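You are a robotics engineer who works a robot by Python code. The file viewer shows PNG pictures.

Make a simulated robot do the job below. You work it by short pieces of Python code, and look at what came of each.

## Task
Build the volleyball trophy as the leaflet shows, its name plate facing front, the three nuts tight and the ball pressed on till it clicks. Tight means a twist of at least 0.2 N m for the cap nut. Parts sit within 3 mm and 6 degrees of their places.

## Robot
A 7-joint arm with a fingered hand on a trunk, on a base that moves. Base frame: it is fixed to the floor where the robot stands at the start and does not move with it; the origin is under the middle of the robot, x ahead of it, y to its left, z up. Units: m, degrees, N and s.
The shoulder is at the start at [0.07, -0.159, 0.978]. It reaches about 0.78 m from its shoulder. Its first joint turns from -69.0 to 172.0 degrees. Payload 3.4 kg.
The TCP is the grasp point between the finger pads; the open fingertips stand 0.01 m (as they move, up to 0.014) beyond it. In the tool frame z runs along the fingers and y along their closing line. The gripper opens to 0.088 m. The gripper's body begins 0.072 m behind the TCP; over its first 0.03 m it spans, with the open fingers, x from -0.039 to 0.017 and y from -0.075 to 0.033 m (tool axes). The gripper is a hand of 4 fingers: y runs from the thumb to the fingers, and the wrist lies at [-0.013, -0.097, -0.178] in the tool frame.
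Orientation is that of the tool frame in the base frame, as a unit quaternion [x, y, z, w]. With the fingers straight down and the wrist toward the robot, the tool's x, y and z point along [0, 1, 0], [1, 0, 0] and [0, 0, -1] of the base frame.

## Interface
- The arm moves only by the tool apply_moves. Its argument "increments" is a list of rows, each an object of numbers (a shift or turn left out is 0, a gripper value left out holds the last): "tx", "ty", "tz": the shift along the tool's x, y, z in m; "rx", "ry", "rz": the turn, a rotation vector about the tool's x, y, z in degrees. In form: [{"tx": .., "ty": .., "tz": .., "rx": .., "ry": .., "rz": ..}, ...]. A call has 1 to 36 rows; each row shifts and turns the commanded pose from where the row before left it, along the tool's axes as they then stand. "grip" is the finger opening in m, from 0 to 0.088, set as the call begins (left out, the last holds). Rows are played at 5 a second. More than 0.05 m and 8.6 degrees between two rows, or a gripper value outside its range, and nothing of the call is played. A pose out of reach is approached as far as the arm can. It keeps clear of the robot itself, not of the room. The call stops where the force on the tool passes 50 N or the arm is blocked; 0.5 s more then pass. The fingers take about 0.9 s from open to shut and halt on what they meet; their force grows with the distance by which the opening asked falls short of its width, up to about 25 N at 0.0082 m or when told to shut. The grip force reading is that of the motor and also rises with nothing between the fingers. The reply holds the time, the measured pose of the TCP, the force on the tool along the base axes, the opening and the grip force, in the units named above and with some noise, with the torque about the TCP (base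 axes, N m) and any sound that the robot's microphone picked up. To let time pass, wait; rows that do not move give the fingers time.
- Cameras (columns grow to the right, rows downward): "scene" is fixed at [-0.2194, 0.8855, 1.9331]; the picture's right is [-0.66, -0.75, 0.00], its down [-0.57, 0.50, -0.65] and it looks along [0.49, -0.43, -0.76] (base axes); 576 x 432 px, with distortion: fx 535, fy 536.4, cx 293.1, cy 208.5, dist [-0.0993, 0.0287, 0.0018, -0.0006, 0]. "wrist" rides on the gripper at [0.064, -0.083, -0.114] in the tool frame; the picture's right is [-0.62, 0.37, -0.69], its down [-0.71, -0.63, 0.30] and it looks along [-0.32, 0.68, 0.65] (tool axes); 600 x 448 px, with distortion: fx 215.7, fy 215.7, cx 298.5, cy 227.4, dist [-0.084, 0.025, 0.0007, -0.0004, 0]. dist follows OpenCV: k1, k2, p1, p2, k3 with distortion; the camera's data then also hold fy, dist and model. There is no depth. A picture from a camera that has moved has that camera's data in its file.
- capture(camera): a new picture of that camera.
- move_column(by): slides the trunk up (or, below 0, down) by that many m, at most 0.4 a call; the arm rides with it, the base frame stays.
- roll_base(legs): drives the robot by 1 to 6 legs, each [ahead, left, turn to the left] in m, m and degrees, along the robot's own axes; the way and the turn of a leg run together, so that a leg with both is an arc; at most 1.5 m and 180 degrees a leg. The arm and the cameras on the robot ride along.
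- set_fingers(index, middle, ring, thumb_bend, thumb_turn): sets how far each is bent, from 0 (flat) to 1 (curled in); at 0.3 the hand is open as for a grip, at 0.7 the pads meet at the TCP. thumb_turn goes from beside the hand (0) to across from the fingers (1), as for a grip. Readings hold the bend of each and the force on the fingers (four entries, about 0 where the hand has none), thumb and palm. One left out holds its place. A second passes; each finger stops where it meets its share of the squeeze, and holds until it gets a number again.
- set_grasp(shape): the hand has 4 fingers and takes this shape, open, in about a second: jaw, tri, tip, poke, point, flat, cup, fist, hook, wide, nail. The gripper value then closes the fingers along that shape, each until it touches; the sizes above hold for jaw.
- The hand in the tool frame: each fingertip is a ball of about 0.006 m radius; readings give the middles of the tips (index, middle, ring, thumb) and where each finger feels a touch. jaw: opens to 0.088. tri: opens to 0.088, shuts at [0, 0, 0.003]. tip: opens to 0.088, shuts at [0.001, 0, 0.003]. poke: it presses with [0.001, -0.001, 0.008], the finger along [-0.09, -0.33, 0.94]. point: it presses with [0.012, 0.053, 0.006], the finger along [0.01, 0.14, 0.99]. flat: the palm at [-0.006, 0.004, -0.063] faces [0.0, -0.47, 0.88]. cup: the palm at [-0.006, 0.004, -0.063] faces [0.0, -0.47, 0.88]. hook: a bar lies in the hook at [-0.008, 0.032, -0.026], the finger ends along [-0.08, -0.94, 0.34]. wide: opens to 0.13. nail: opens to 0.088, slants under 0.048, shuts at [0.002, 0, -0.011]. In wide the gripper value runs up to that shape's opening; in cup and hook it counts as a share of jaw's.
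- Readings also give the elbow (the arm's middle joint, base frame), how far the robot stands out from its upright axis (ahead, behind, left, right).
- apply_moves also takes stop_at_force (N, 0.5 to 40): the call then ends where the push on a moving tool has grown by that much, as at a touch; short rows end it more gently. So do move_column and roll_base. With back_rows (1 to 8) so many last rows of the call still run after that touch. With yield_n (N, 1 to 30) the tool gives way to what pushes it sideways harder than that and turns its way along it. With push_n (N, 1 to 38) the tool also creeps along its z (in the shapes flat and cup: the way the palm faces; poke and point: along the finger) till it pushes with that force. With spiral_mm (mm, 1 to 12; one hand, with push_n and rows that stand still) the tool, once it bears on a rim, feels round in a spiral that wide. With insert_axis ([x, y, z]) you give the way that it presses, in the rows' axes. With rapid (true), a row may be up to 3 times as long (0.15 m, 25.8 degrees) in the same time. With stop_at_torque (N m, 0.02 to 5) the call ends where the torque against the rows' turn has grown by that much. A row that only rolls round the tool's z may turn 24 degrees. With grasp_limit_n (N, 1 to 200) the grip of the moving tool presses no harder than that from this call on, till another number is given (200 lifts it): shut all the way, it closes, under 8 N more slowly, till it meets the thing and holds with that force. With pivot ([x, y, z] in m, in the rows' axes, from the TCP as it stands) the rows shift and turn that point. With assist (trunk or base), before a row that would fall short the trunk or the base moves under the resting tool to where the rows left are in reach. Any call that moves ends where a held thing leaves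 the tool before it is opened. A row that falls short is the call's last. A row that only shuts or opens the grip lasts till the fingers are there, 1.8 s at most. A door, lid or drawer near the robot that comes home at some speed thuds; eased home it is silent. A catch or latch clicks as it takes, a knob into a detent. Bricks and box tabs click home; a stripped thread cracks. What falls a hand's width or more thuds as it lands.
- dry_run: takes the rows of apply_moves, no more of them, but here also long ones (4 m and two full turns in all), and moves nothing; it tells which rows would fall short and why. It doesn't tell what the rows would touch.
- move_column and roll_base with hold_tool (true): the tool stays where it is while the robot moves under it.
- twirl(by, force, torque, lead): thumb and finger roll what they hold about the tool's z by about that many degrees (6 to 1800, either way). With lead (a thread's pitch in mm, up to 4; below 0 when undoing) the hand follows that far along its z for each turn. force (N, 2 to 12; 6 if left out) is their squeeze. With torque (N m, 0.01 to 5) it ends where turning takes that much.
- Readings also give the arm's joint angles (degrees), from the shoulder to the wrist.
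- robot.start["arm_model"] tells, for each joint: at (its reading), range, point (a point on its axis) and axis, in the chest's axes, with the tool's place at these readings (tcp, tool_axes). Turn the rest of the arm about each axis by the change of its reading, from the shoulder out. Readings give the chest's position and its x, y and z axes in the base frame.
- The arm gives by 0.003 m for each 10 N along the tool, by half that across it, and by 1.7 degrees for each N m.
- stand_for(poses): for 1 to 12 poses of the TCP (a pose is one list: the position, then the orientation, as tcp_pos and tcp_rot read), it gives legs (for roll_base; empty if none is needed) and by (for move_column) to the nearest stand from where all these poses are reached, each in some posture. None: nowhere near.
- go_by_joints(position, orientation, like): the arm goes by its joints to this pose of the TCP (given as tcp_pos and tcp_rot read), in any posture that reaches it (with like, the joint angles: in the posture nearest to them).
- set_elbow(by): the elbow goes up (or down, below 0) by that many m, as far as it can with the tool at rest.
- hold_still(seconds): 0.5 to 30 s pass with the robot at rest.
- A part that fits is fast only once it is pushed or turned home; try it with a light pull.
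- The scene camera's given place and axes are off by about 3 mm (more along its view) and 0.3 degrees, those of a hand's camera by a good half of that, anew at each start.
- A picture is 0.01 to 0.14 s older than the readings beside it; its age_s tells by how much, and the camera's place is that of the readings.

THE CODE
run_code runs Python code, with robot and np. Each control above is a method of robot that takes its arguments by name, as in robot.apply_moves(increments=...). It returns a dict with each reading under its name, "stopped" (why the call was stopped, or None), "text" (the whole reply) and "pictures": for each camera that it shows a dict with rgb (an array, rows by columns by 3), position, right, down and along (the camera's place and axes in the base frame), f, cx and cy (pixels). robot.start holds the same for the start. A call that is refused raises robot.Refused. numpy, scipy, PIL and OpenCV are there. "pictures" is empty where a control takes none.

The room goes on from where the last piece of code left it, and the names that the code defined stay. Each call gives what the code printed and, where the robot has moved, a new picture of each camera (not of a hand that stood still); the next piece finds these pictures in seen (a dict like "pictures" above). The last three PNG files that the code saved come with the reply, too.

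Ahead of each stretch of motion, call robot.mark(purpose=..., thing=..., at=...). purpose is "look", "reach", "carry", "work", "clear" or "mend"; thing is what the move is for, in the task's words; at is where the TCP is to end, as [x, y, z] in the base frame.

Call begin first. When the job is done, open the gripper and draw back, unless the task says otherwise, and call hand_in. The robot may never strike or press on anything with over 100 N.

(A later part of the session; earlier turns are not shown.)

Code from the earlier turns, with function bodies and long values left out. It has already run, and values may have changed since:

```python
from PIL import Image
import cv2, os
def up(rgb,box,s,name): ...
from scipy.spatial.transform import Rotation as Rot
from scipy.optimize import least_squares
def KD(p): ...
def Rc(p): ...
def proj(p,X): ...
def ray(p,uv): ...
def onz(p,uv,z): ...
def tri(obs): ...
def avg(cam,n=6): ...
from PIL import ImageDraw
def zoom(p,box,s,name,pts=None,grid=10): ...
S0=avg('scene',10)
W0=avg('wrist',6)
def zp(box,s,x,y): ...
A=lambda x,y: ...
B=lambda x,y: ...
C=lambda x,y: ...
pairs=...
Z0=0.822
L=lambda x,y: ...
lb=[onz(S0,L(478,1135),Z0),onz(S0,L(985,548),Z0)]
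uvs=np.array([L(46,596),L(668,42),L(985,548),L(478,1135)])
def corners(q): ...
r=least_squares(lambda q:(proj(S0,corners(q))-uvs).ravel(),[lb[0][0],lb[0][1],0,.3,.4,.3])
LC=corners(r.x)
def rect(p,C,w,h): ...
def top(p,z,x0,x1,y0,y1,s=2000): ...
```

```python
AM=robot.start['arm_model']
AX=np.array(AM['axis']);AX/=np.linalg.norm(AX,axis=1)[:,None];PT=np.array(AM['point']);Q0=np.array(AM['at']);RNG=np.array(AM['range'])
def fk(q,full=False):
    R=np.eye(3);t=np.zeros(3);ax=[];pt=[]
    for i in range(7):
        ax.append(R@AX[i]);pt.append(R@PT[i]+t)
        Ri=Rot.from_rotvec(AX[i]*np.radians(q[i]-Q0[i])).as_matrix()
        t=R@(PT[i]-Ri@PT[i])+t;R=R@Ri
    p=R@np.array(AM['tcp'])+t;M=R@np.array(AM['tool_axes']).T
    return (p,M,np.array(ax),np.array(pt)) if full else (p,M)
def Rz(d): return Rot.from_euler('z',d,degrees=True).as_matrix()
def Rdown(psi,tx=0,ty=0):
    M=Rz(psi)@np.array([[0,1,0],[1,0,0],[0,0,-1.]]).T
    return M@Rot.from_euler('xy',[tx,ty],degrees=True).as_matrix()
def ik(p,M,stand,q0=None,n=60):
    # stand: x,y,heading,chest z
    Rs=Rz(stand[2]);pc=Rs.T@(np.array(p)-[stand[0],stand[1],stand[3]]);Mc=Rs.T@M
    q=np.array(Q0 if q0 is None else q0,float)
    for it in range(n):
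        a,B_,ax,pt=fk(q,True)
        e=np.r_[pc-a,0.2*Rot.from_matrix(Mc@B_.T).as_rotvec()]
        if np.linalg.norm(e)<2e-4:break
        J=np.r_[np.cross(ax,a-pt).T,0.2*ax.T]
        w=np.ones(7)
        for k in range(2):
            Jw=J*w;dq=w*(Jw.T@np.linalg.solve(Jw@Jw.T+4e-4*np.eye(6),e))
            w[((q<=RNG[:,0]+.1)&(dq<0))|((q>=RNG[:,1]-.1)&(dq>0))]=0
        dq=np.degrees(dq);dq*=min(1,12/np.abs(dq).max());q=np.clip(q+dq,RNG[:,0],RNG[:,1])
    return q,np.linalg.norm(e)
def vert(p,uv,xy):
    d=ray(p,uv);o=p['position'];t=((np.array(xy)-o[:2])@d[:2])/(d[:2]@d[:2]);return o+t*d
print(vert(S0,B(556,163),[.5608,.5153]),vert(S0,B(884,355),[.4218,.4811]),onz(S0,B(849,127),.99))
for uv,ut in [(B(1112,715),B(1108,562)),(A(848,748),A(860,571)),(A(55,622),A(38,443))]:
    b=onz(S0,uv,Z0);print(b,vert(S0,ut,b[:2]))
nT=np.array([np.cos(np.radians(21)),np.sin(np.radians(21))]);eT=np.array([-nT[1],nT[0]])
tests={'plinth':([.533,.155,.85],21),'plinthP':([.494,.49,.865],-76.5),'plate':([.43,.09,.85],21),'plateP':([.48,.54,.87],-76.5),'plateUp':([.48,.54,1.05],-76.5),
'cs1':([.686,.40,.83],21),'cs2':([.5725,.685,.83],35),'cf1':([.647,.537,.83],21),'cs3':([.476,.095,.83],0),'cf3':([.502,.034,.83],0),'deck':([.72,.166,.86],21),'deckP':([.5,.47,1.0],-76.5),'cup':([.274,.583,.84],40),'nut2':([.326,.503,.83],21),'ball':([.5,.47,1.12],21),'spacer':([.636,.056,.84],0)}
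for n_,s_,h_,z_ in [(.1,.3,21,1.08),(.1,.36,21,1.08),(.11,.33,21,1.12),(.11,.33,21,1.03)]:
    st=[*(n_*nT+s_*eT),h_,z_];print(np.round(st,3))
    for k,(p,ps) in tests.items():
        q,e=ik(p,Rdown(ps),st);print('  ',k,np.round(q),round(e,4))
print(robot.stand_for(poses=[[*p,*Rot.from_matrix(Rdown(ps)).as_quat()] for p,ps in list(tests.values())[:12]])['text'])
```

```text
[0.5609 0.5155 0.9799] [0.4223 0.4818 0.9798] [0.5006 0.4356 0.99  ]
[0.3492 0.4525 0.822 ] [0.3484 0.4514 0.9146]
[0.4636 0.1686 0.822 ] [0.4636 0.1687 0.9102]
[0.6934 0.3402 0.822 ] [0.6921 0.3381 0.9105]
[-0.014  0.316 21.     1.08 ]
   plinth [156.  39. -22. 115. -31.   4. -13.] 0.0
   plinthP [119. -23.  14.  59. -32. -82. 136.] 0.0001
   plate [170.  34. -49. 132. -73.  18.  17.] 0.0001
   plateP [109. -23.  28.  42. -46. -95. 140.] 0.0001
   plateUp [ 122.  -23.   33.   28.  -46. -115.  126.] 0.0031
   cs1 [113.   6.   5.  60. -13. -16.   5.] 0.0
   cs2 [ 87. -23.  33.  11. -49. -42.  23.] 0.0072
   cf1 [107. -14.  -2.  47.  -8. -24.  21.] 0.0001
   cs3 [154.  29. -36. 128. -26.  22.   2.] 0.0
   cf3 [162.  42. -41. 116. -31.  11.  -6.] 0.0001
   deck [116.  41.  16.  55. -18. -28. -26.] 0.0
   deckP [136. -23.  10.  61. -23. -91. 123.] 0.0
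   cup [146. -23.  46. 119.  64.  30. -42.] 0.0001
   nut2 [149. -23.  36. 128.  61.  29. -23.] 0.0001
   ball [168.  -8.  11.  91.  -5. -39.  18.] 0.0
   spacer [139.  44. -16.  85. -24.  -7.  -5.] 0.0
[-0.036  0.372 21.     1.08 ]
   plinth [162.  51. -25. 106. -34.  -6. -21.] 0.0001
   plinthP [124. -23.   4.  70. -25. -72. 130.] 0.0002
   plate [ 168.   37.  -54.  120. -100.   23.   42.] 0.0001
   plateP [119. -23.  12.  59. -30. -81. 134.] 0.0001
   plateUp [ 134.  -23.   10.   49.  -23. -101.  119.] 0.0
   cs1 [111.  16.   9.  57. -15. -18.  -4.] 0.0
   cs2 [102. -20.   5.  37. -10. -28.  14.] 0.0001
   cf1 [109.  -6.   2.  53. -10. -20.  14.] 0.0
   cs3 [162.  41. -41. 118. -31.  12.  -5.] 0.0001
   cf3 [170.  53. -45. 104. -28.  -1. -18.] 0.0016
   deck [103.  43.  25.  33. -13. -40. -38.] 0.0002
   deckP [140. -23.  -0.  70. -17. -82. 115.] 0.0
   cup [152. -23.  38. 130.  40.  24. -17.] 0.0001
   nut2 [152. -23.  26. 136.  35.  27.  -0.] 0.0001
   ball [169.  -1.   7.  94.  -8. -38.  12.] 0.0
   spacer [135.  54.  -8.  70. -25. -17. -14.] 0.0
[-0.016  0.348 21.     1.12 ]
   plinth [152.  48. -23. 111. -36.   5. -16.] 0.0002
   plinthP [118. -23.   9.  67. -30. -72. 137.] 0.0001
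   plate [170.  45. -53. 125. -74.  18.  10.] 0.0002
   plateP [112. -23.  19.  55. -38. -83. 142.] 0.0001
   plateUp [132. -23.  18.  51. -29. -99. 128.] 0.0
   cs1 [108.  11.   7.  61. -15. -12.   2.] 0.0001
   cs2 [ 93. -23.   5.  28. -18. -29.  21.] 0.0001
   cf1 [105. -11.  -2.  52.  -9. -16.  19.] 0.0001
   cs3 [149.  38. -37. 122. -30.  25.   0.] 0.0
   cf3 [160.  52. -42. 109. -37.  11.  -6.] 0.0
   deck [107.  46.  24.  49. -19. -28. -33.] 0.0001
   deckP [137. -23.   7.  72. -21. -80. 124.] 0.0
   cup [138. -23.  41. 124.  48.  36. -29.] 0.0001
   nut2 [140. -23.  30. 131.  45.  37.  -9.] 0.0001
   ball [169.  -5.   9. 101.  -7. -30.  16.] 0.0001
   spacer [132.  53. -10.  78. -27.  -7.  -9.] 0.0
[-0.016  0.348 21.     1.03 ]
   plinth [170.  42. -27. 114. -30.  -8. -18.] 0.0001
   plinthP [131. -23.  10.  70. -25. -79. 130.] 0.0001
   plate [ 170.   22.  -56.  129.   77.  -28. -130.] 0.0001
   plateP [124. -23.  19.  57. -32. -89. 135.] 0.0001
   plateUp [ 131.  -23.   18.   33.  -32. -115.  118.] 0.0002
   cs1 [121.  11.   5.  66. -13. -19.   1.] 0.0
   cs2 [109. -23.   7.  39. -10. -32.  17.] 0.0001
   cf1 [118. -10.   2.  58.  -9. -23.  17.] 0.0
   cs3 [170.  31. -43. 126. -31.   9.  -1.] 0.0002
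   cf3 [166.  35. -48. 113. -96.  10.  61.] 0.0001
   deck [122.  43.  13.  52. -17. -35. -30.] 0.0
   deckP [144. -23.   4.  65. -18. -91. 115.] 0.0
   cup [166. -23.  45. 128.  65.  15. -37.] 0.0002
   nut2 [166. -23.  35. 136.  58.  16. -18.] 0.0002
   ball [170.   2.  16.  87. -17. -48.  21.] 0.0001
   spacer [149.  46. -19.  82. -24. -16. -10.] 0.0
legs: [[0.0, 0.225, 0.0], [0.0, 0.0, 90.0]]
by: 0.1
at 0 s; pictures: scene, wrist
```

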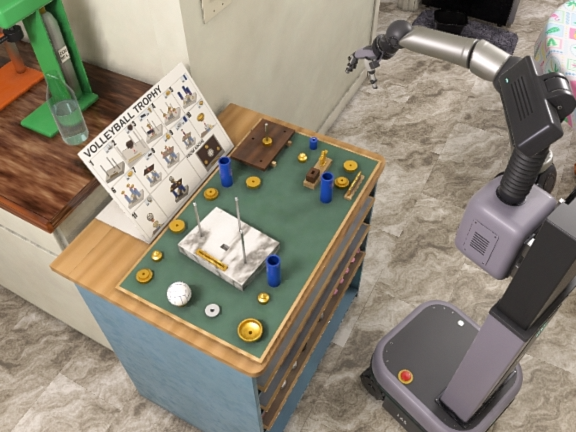

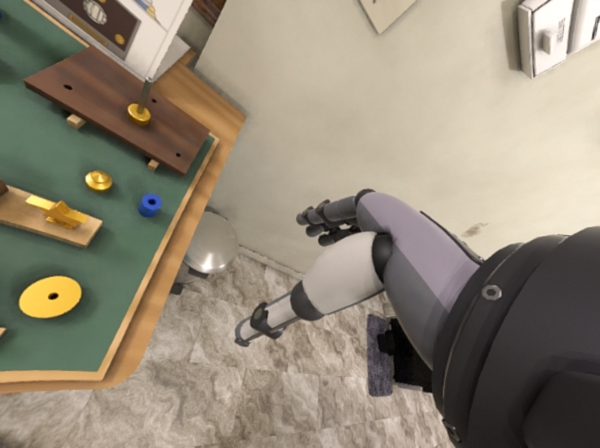

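```python
zoom(S0,(230,150,540,432),4,'a.png',grid=20)
ns=lambda X:(round(float(X[:2]@nT),3),round(float(X[:2]@eT),3))
for uv,z in [((384,166),.815),((256,375),.815),((358,291),0),((271,429),0.2)]: print(uv,ns(onz(S0,uv,z)))
for n_,s_,h_,z_ in [(.08,.31,36,1.12),(.07,.29,46,1.12),(.06,.26,60,1.12),(.10,.15,111,1.12)]:
    st=[*(n_*nT+s_*eT),h_,z_];print(np.round(st,3), ns(np.r_[st[:2],0]+Rz(h_)@[.07,-.159,0]))
    for k,(p,ps) in tests.items():
        q,e=ik(p,Rdown(ps),st,n=120);print('  ',k,np.round(q),round(e,4))
```

```text
(384, 166) (0.397, -0.21)
(256, 375) (0.407, 0.522)
(358, 291) (0.428, -0.278)
(271, 429) (0.435, 0.445)
[-0.036  0.318 36.     1.12 ] (0.189, 0.175)
   plinth [170.  52. -47. 112. -48.   7.  -3.] 0.0002
   plinthP [117. -19. -11.  71. -13. -67. 129.] 0.0002
   plate [170.  42. -71. 126. -76.  30.  18.] 0.0001
   plateP [113. -20.  -6.  59. -16. -76. 133.] 0.0001
   plateUp [131. -21.  -9.  56. -11. -94. 120.] 0.0001
   cs1 [112.  26.   1.  64. -16. -10.   3.] 0.0
   cs2 [ 98. -10.  -2.  38.  -9. -24.  19.] 0.0001
   cf1 [107.   3.  -6.  57.  -8. -14.  19.] 0.0001
   cs3 [161.  44. -57. 123. -34.  26.   3.] 0.0
   cf3 [170.  51. -65. 110. -55.  17.  16.] 0.0002
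   deck [116.  62.  15.  52. -23. -27. -31.] 0.0001
   deckP [135. -20. -14.  76.  -9. -76. 117.] 0.0
   cup [141. -23.  27. 125.  41.  29. -12.] 0.0002
   nut2 [140. -23.  16. 133.  38.  31.   6.] 0.0002
   ball [169.  -1.  -5. 103. -10. -30.  18.] 0.0
   spacer [154.  63. -34.  79. -31.  -7.  -7.] 0.0
[-0.039  0.296 46.     1.12 ] (0.201, 0.175)
   plinth [170.  47. -61. 114. -68.  17.  22.] 0.0001
   plinthP [117. -15. -20.  75.  -6. -64. 126.] 0.0001
   plate [  75.  147.   72.  127. -102.  -25.    9.] 0.0001
   plateP [113. -16. -17.  64.  -8. -73. 130.] 0.0
   plateUp [131. -17. -20.  61.  -6. -92. 118.] 0.0001
   cs1 [117.  35.  -6.  69. -18.  -7.   4.] 0.0001
   cs2 [101.  -2.  -5.  46.  -8. -20.  20.] 0.0
   cf1 [110.  12. -10.  63.  -8. -11.  20.] 0.0001
   cs3 [153.  41. -67. 124. -45.  36.  23.] 0.0002
   cf3 [170.  50. -79. 111. -61.  26.  29.] 0.0001
   deck [138.  73.  -4.  57. -32. -26. -26.] 0.0001
   deckP [134. -17. -24.  80.  -5. -75. 114.] 0.0
   cup [141. -23.  18. 127.  37.  27.  -2.] 0.0001
   nut2 [139. -23.   8. 135.  33.  29.  16.] 0.0002
   ball [170.  -5. -18. 106.   3. -29.   8.] 0.0002
   spacer [170.  63. -58.  82.  16.  -5. -50.] 0.0002
[-0.037  0.264 60.     1.12 ] (0.214, 0.18)
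   plinth [170.  45. -80. 116. -70.  29.  32.] 0.0001
   plinthP [116.  -7. -31.  80.   0. -62. 122.] 0.0001
   plate [ 36. 147.  66. 127. -84.  14.  11.] 0.0001
   plateP [113.  -9. -28.  70.  -0. -70. 126.] 0.0001
   plateUp [131. -11. -33.  68.  -2. -89. 116.] 0.0001
   cs1 [127.  47. -19.  74. -20.  -4.   6.] 0.0001
   cs2 [106.  11. -10.  54.  -7. -15.  21.] 0.0
   cf1 [114.  24. -17.  69.  -9.  -7.  21.] 0.0001
   cs3 [  66.  147.   67.  125. -144.  -26.   77.] 0.0001
   cf3 [  65.  146.   66.  112. -124.  -16.   56.] 0.0001
   deck [170.  70. -56.  61.   7. -22. -51.] 0.0
   deckP [132. -10. -37.  85.  -2. -72. 112.] 0.0
   cup [140. -23.   6. 130.  27.  24.  15.] 0.0002
   nut2 [135. -23.  -5. 137.  23.  27.  33.] 0.0001
   ball [170.  -6. -34. 110.  11. -29.   1.] 0.0001
   spacer [168.  59. -81.  84. -94.  19.  75.] 0.0002
[  0.04    0.176 111.      1.12 ] (0.259, 0.22)
   plinth [ 170.   51. -109.  128. -164.  -25.  166.] 0.1363
   plinthP [  57.  115.   94.  107.  -90.  -99. -172.] 0.0465
   plate [ 170.   61. -110.  144. -164.  -53.  172.] 0.1649
   plateP [  63.  107.   95.   99.  -90. -106. -172.] 0.0433
   plateUp [ 170.   58.  -19.   82.  -63. -115. -172.] 0.1077
   cs1 [ 170.   63. -105.   87.  -71.   24.   78.] 0.0001
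   cs2 [136.  52. -48.  78.  -9.  -2.  22.] 0.0
   cf1 [164.  59. -78.  86. -13.   3.  21.] 0.0002
   cs3 [ 170.   55. -115.  133. -164.  -27.  172.] 0.1351
   cf3 [ 170.   62. -121.  124. -164.  -23.  172.] 0.1595
   deck [ 148.  144.  147.   66. -162.  -86.  -42.] 0.0
   deckP [  55.  127.  114.  112.  -80. -115. -172.] 0.0649
   cup [130.  -3. -32. 142.   8.  29.  48.] 0.0
   nut2 [120.  -0. -40. 144.   1.  27.  70.] 0.018
   ball [170.  -5. -91. 121.  18. -28. -10.] 0.0
   spacer [ 170.   67. -123.  102. -164.   -9.  172.] 0.1508
at 0 s; pictures: a.png
```

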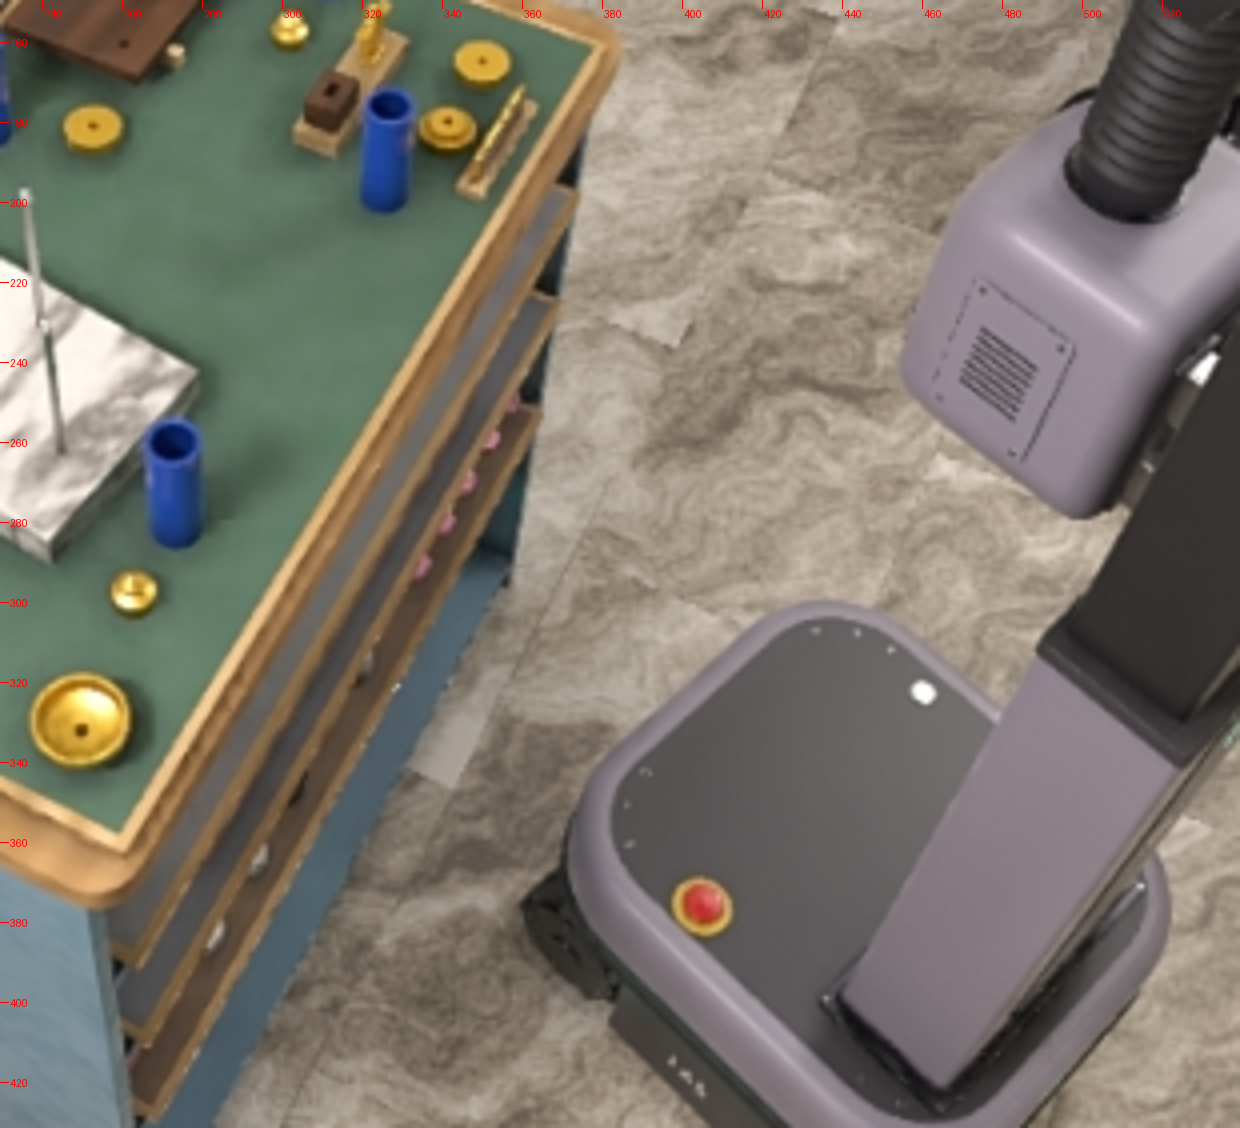

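```python
from scipy.spatial.transform import Slerp
LAST={}
def rep(r,full=False):
    global LAST
    LAST=r
    if full: print(r['text']); return r
    M=Rot.from_quat(r['tcp_rot']).as_matrix()
    print('t',r['time'],'p',np.array(r['tcp_pos']),'psi %.1f'%np.degrees(np.arctan2(M[1,1],M[0,1])),'z',M[:,2].round(3),'F',r['contact_force'],'T',r['ft_torque'],'w',r['gripper_width'],'ff',r['finger_force'],'q',np.round(r['joint angles']),'STOP:',r['stopped'])
    known=('time','tcp_','contact_force','ft_torque','gripper_width','finger','shape','bend','joint angles','elbow','trunk travel','robot x','stands out','chest','at ')
    for l in r['text'].split('\n'):
        if l.strip() and not l.startswith(known): print('   >>',l)
    return r
def pose(n=3):
    rs=[robot.capture(camera='wrist') for i in range(n)]
    return np.mean([r['tcp_pos'] for r in rs],0),Rot.from_quat([r['tcp_rot'] for r in rs]).mean().as_matrix()
rs=[robot.capture(camera='wrist') for i in range(6)]
print(np.array([r['tcp_pos']+r['tcp_rot'] if isinstance(r['tcp_pos'],list) else np.r_[r['tcp_pos'],r['tcp_rot']] for r in rs]))
print(np.array([r['pictures']['wrist']['position'] for r in rs]))
robot.mark(purpose='look',thing='leaflet',at=[0.54,0.52,1.19])
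r=rep(robot.move_column(by=0.15))
tgt=.105*nT+.31*eT; th=np.radians(26)
print(tgt)
```

```text
Traceback (most recent call last):
  File "code7", line 18, in <module>
    print(np.array([r['tcp_pos']+r['tcp_rot'] if isinstance(r['tcp_pos'],list) else np.r_[r['tcp_pos'],r['tcp_rot']] for r in rs]))
                                                            ~^^^^^^^^^^^
KeyError: 'tcp_pos'
at 0 s; pictures: none, as the robot has not moved
```

```python
print(rs[0].keys(), rs[0]['text'])
print(np.array([r['pictures']['wrist']['position'] for r in rs]))
print(np.array([r['pictures']['wrist']['along'] for r in rs]))
robot.mark(purpose='look',thing='leaflet',at=[0.54,0.52,1.19])
r=rep(robot.move_column(by=0.15))
tgt=.105*nT+.31*eT; th=np.radians(26)
print(tgt)
```

```text
dict_keys(['stopped', 'text', 'taken', 'pictures']) taken
[[ 0.4972 -0.0002  1.1563]
 [ 0.4972 -0.0002  1.1563]
 [ 0.4972 -0.0002  1.1563]
 [ 0.4972 -0.0002  1.1563]
 [ 0.4972 -0.0002  1.1563]
 [ 0.4972 -0.0002  1.1563]]
[[ 0.6831 -0.3246 -0.6541]
 [ 0.6831 -0.3246 -0.6541]
 [ 0.6831 -0.3246 -0.6541]
 [ 0.6831 -0.3246 -0.6541]
 [ 0.6831 -0.3246 -0.6541]
 [ 0.6831 -0.3246 -0.6541]]
t 2.2 p [ 0.5804 -0.0646  1.1913] psi 0.0 z [-0.003  0.003 -1.   ] F [0.0, -0.9, 0.3] T [-0.01, 0.0, 0.01] w 0.0874 ff 0.0 q [160.  -5.   9.  76.  -6. -47.  14.] STOP: None
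[-0.0131  0.327 ]
at 2 s; pictures: scene, wrist
```

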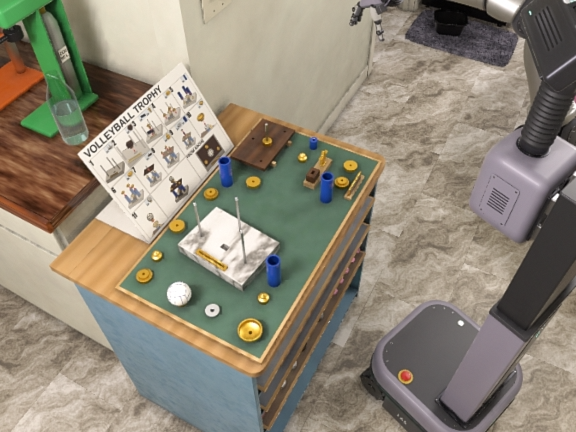

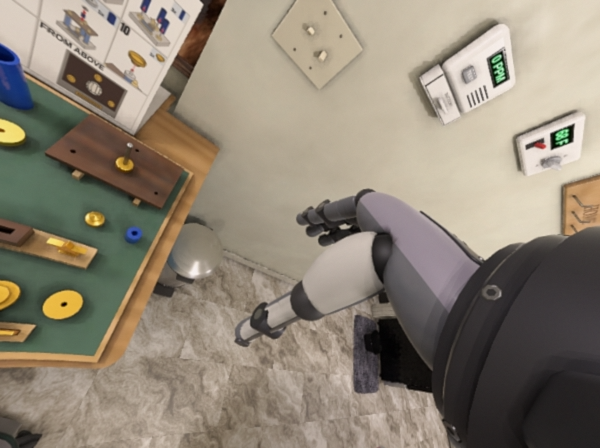

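```python
W1=avg('wrist',3)
V=np.array([[np.sin(th),-(1-np.cos(th))],[1-np.cos(th),np.sin(th)]])/th
al=np.linalg.solve(V,tgt);print(al)
r=rep(robot.roll_base(legs=[[float(al[0]),float(al[1]),26.0]]),True)
W2=avg('wrist',4)
```

```text
[0.0614 0.3244]
time: 4.8
tcp_pos: [0.5359, 0.5234, 1.1919]
tcp_rot: [0.53, 0.848, -0.001, -0.001]
contact_force: [0.3, -0.4, -1.2]
ft_torque: [0.0, -0.02, 0.02]
gripper_width: 0.0874
finger_force: 0.1
shape: jaw
bend: [0.3, 0.3, 0.3, 0.3, 0.97]
finger forces: [0.0, 0.1, 0.0, 0.0, 0.0, 0.1]
fingertips: [[0.0047, 0.0488, 0.0019], [-0.0089, 0.0492, 0.0034], [-0.0232, 0.0499, 0.0004], [0.0, -0.0496, 0.001]]
joint angles: [159.5, -5.3, 9.0, 75.8, -6.4, -46.9, 13.7]
elbow: [0.217, 0.2953, 1.3784]
trunk travel left (down, up): [-0.749, 0.091]
robot x, y, heading: [-0.0121, 0.329, 25.8]
stands out: [0.644, 0.255, 0.253, 0.249]
chest position: [-0.0118, 0.3277, 1.1261]
chest axes: [[0.8988, 0.4384, -0.0006], [-0.4384, 0.8988, 0.0], [0.0006, 0.0002, 1.0]]
at 5 s; pictures: scene, wrist
```

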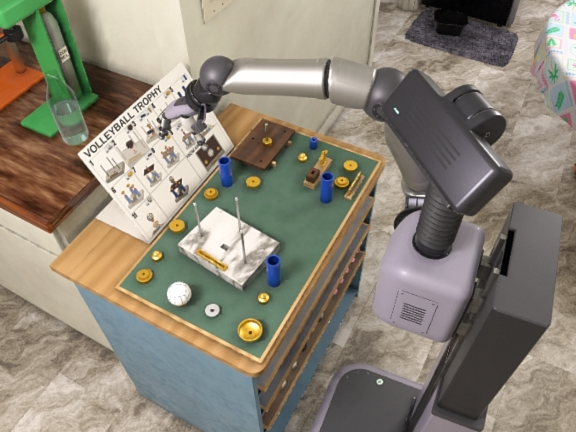

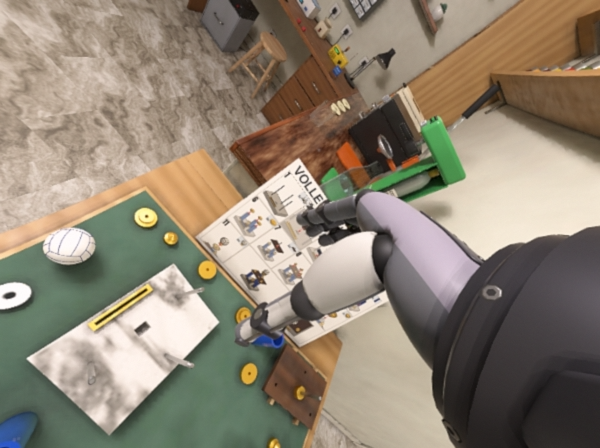

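```python
def curpose():
    return np.array(LAST['tcp_pos'],float),Rot.from_quat(LAST['tcp_rot']).as_matrix()
def cam_in_tool(pic,r):
    p=np.array(r['tcp_pos']);M=Rot.from_quat(r['tcp_rot']).as_matrix()
    return M.T@(pic['position']-p),M.T@Rc(pic)
print(cam_in_tool(W0,robot.start)); print(cam_in_tool(W2,LAST))
CT,CR=cam_in_tool(W2,LAST)
def simcam(p,M):
    c=dict(W2);c['position']=np.array(p)+M@CT;R_=M@CR;c['right'],c['down'],c['along']=R_.T;return c
def NS(n,s,z): return np.r_[n*nT+s*eT,z]
def plan(wps,start=None,v=0.04,w=7.5,blend=0.04,ease=True):
    p0,M0=start if start is not None else CMD
    P=[np.array(p0,float)]+[np.array(a,float) for a,b in wps];Rs=[M0]
    for a,b in wps: Rs.append(Rs[-1] if b is None else b)
    rr=Rot.from_matrix(np.array(Rs))
    cost=[max(np.linalg.norm(P[i+1]-P[i])/v,np.degrees((rr[i].inv()*rr[i+1]).magnitude())/w,1e-6) for i in range(len(wps))]
    T=np.r_[0,np.cumsum(cost)];sl=Slerp(T,rr);P=np.array(P)
    f=lambda t:np.array([np.interp(t,T,P[:,k]) for k in range(3)]).T
    tot=T[-1]
    if ease and tot>1.0:
        n=int(np.ceil(tot+1.3));wt=np.ones(n);wt[0]=.45;wt[-1]=.3
        if n>4: wt[-2]=.75;wt[1]=.9
        while wt.sum()<tot: wt=np.insert(wt,len(wt)//2,1.)
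    else: wt=np.ones(max(1,int(np.ceil(tot-1e-9))))
    ts=np.clip(np.cumsum(wt)/wt.sum()*tot,0,tot)
    out=[]
    for t in ts:
        h=min(blend/v,t,tot-t);tt=np.clip(t+np.linspace(-h,h,9),0,tot)
        out.append((f(tt).mean(0),sl(tt).mean().as_matrix()))
    rows=[];p,M=p0,M0
    for a,b in out:
        t=M.T@(a-p);rv=np.degrees(Rot.from_matrix(M.T@b).as_rotvec())
        rows.append({k:round(float(x),6) for k,x in zip(['tx','ty','tz','rx','ry','rz'],np.r_[t,rv])});p,M=a,b
    return rows,(p,M)
CMD=(curpose()[0],Rdown(25.9))
pl=NS(.77,.06,1.03);Ml=Rdown(-3)
c=simcam(pl,Ml);print(proj(c,LC),proj(c,[LC[0]*.4+LC[1]*.35+LC[3]*.1+LC[2]*.15]))
rows,end=plan([(pl,Ml)]);print(len(rows));print(robot.dry_run(increments=rows)['text'])
zoom(W2,(0,170,300,448),4,'a.png',grid=20)
```

```text
(array([ 0.0654, -0.0836, -0.1144]), array([[-0.6204, -0.7139, -0.3246],
       [ 0.3682, -0.6307,  0.6831],
       [-0.6924,  0.3043,  0.6542]]))
(array([ 0.0651, -0.0831, -0.1133]), array([[-0.6193, -0.7149, -0.3247],
       [ 0.3674, -0.6293,  0.6848],
       [-0.6939,  0.3049,  0.6524]]))
[[-13944.0435 -24380.0317]
 [   393.8359    145.3451]
 [   268.6913    276.7404]
 [  -362.4444     89.3731]] [235.9187  76.7688]
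10
every row is in reach
fingertips at the last pose, as now bent (base frame): [[0.747, 0.336, 1.028], [0.747, 0.321, 1.027], [0.746, 0.307, 1.03], [0.648, 0.335, 1.029]]
at 5 s; pictures: scene, wrist, a.png
```

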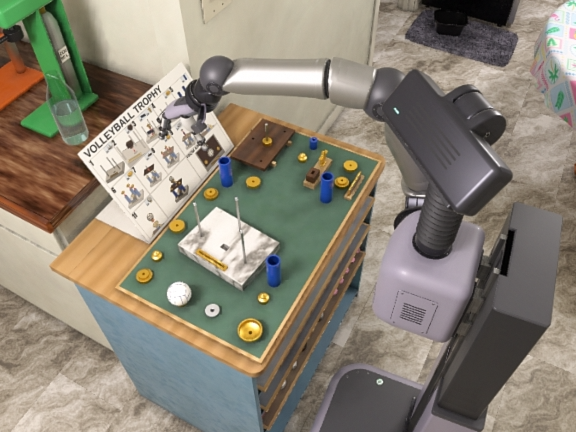

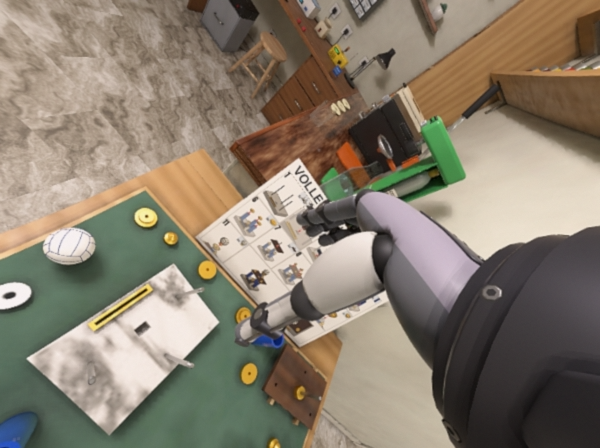

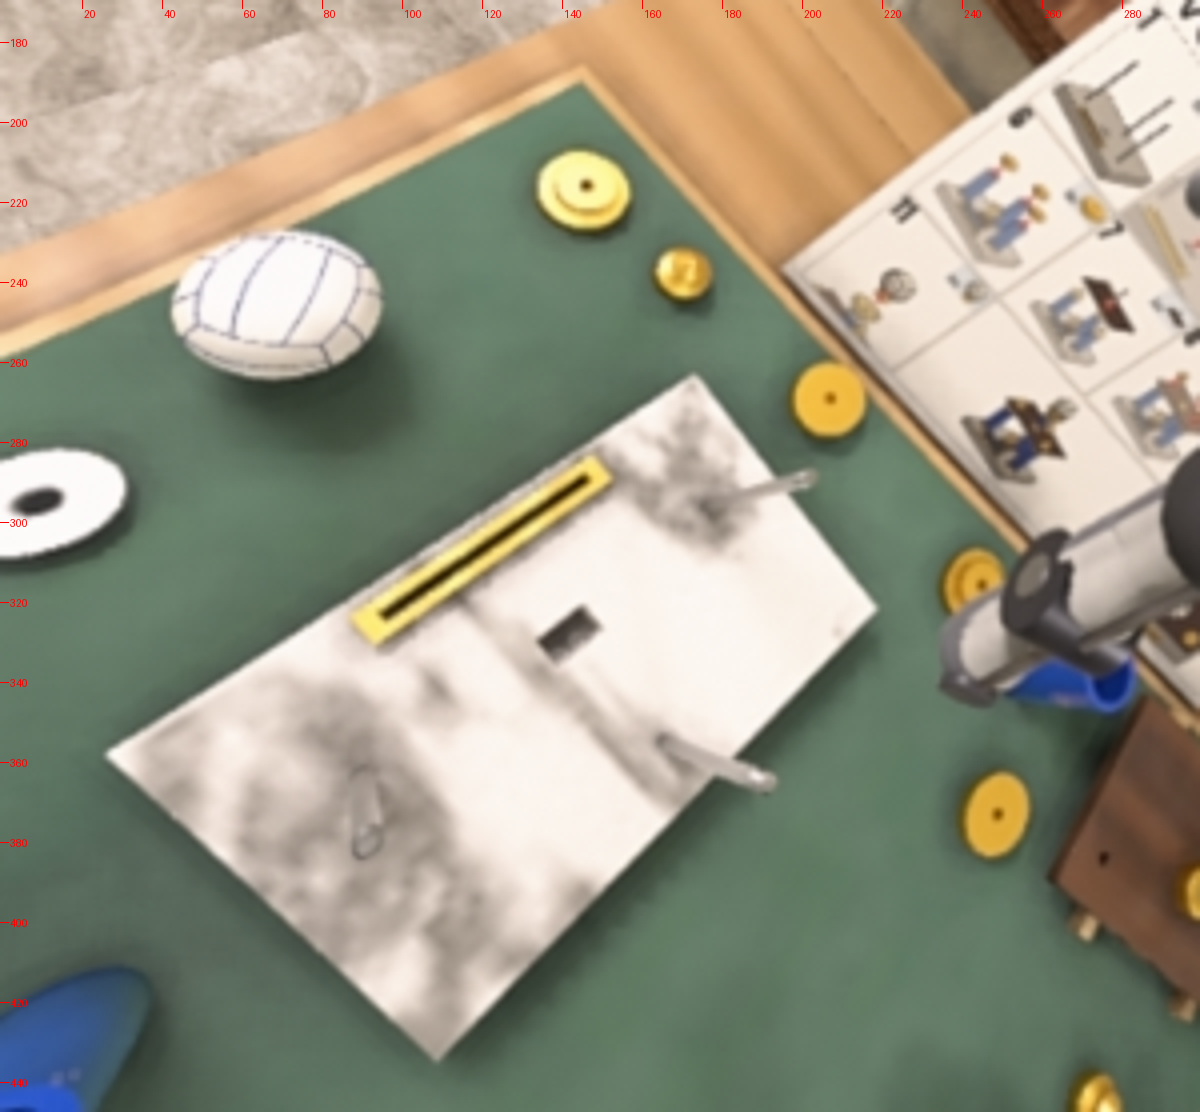

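```python
LOG=[(robot.start,W0),(LAST,W2)]
def mv(wps,grip=None,v=0.04,w=7.5,blend=0.04,ease=True,hold=0,n=4,**kw):
    global CMD,WP
    rows,end=plan(wps,v=v,w=w,blend=blend,ease=ease)
    rows+= [{'tx':0.0}]*hold
    if grip is not None: kw['grip']=grip
    assert len(rows)<=36,len(rows)
    r=rep(robot.apply_moves(increments=rows,**kw))
    WP=avg('wrist',n);LOG.append(({k:v for k,v in r.items() if k!='pictures'},{k:v for k,v in WP.items() if k!='rgb'}))
    CMD=end if not r['stopped'] else curpose()
    return r
robot.mark(purpose='look',thing='leaflet',at=pl.tolist())
mv([(pl,Ml)],n=8);W3=WP
Image.fromarray(rect(W3,LC,1400,995)).save('a.png')
print(cam_in_tool(W3,LAST))
```

```text
t 8.1 p [0.6976 0.333  1.0309] psi -2.6 z [-0.004 -0.004 -1.   ] F [-0.2, -0.2, 0.7] T [0.02, 0.02, 0.0] w 0.0874 ff 0.0 q [136.   6. -14.  71.  -8. -30.  22.] STOP: None
   >> joints allow a turn about the tool's z of: [60.0, -80.0]
(array([ 0.0637, -0.0833, -0.1137]), array([[-0.6201, -0.7141, -0.3247],
       [ 0.3675, -0.6301,  0.684 ],
       [-0.6931,  0.3048,  0.6532]]))
at 8 s; pictures: scene, wrist, a.png
```

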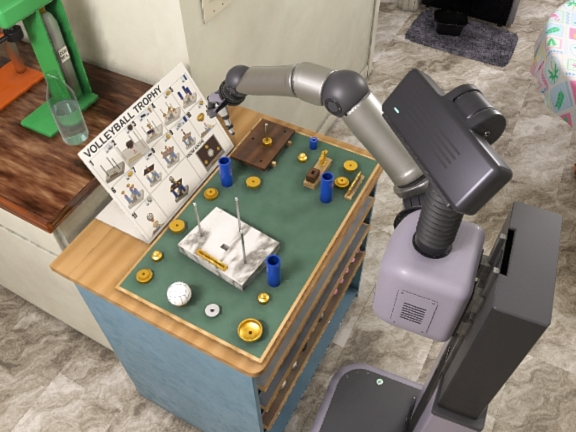

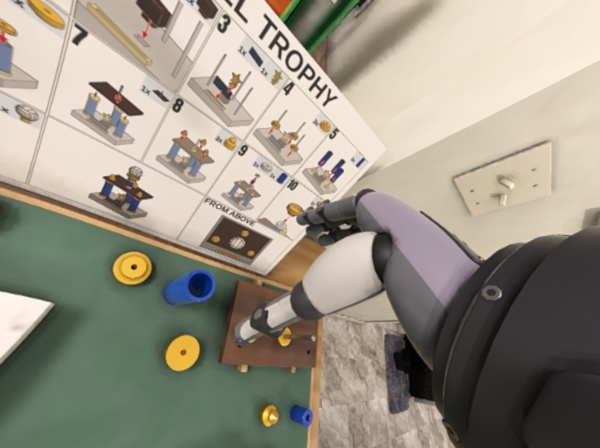

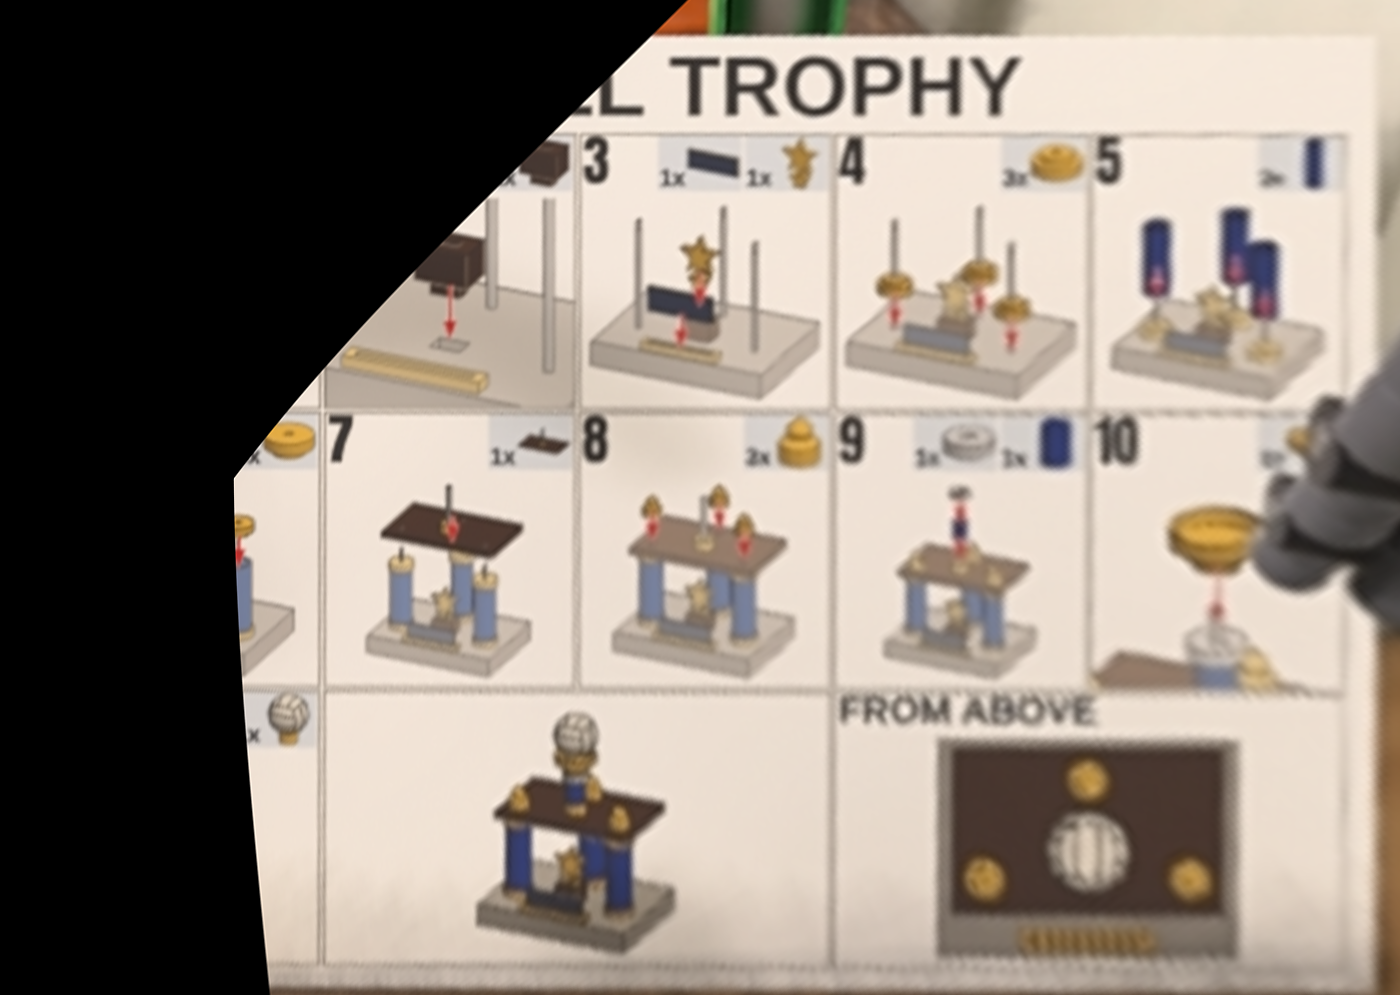

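```python
im=rect(W3,LC,4200,2985)
Image.fromarray(np.hstack([im[390:1240,1000:2500]])).save('a.png')
Image.fromarray(np.hstack([im[1240:2090,2490:3300],im[2070:2920,1300:2100]])).save('b.png')
zoom(W3,(100,240,330,448),6,'c.png',grid=20)
```

```text
at 8 s; pictures: a.png, b.png, c.png
```

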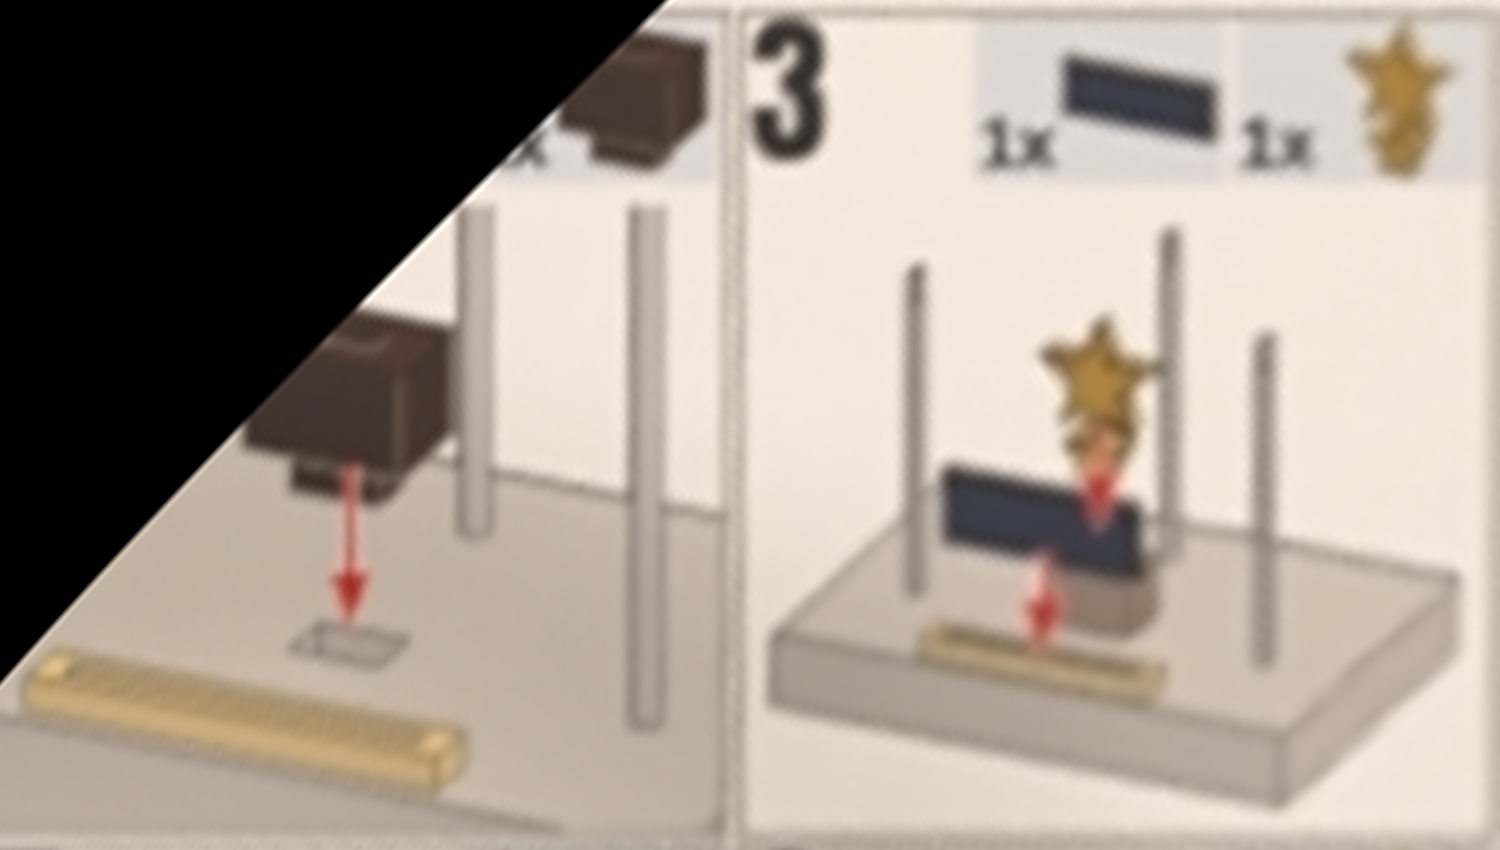

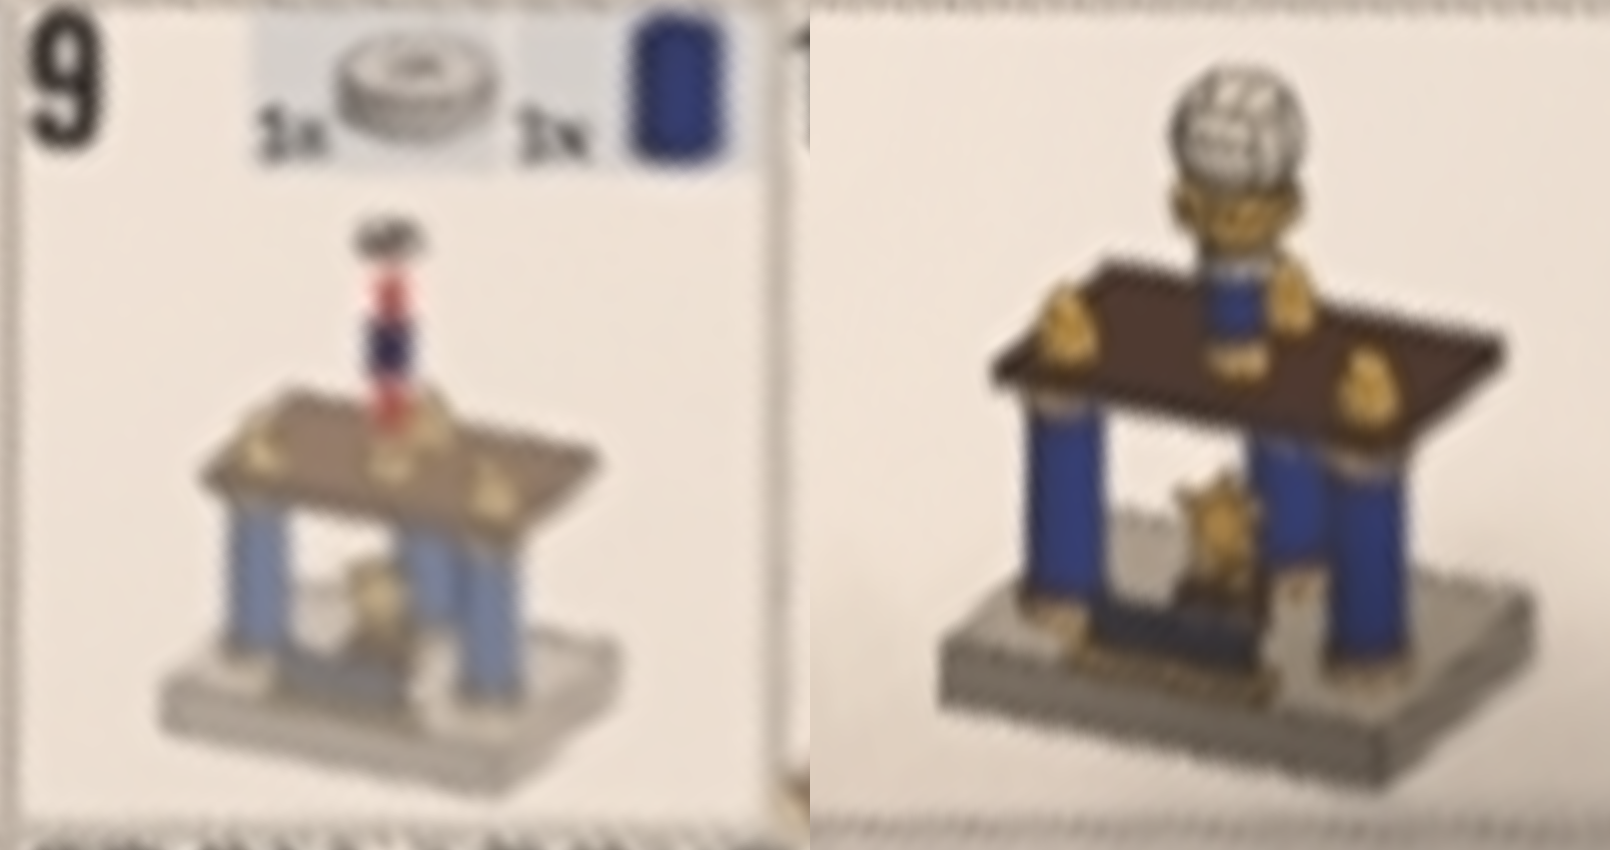

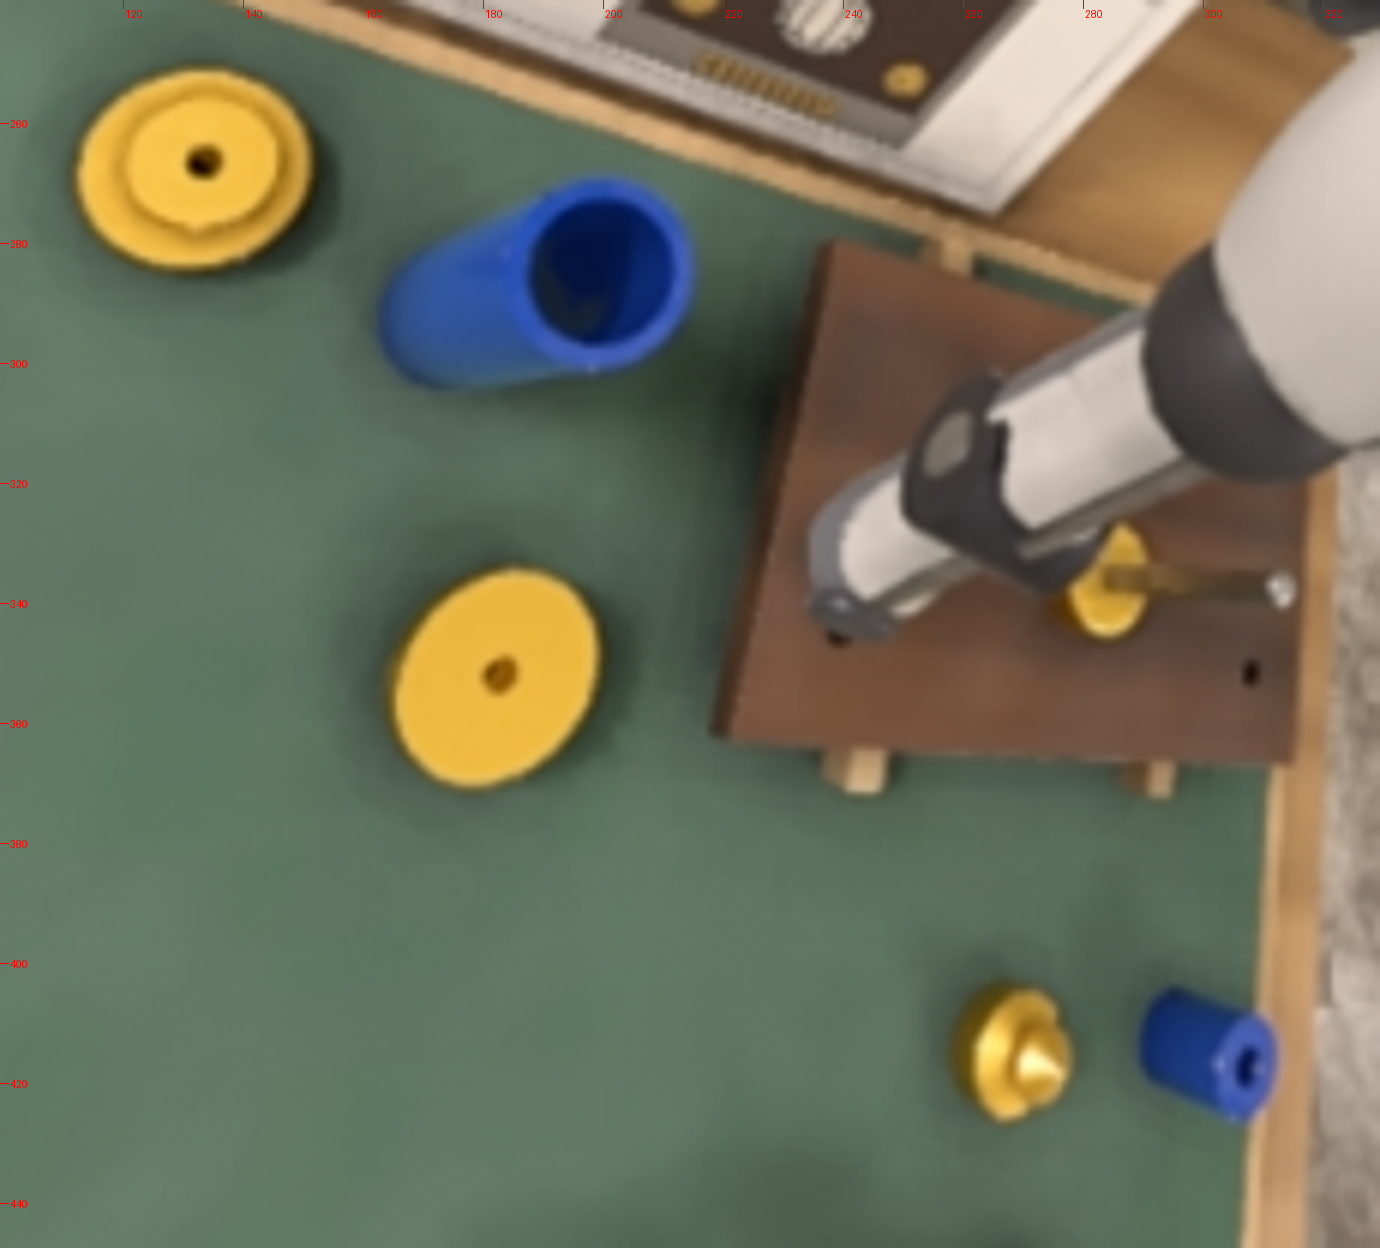

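```python
robot.mark(purpose='reach',thing='plinth',at=[0.533,0.155,0.85])
mv([([0.533,0.155,0.955],Rdown(21))],grip=0.06)
W4a=WP
r=rep(robot.set_grasp(shape='tri'),True)
W4=avg('wrist',6)
zoom(W4,(60,220,360,448),4.5,'a.png',grid=20)
```

```text
t 10.6 p [0.5342 0.1552 0.9562] psi 21.2 z [-0.004 -0.002 -1.   ] F [0.3, 0.4, -0.2] T [-0.01, 0.0, 0.0] w 0.0619 ff 0.0 q [169.  30. -36. 118.  51. -10. -92.] STOP: None
   >> joints allow a turn about the tool's z of: [290.0, -180.0]
time: 11.5
tcp_pos: [0.5342, 0.1551, 0.9562]
tcp_rot: [0.565, 0.825, -0.002, -0.001]
contact_force: [-0.2, -0.4, -0.1]
ft_torque: [-0.03, 0.0, -0.01]
gripper_width: 0.0806
finger_force: 0.0
shape: tri
bend: [0.32, 0.3, 0.94, 0.36, 0.98]
finger forces: [0.0, 0.0, 0.0, 0.0, 0.0, 0.1]
fingertips: [[0.0072, 0.0473, 0.0024], [-0.0076, 0.0489, 0.0041], [-0.0211, -0.0059, -0.0448], [-0.0002, -0.0486, 0.0011]]
joint angles: [169.0, 30.2, -36.3, 118.0, 50.9, -9.6, -91.6]
elbow: [0.2485, 0.1026, 1.3486]
trunk travel left (down, up): [-0.749, 0.091]
robot x, y, heading: [-0.0121, 0.3291, 25.8]
stands out: [0.478, 0.255, 0.253, 0.44]
chest position: [-0.0135, 0.3257, 1.1262]
chest axes: [[0.8988, 0.4383, -0.0001], [-0.4383, 0.8988, 0.0015], [0.0008, -0.0013, 1.0]]
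at 12 s; pictures: scene, wrist, a.png
```

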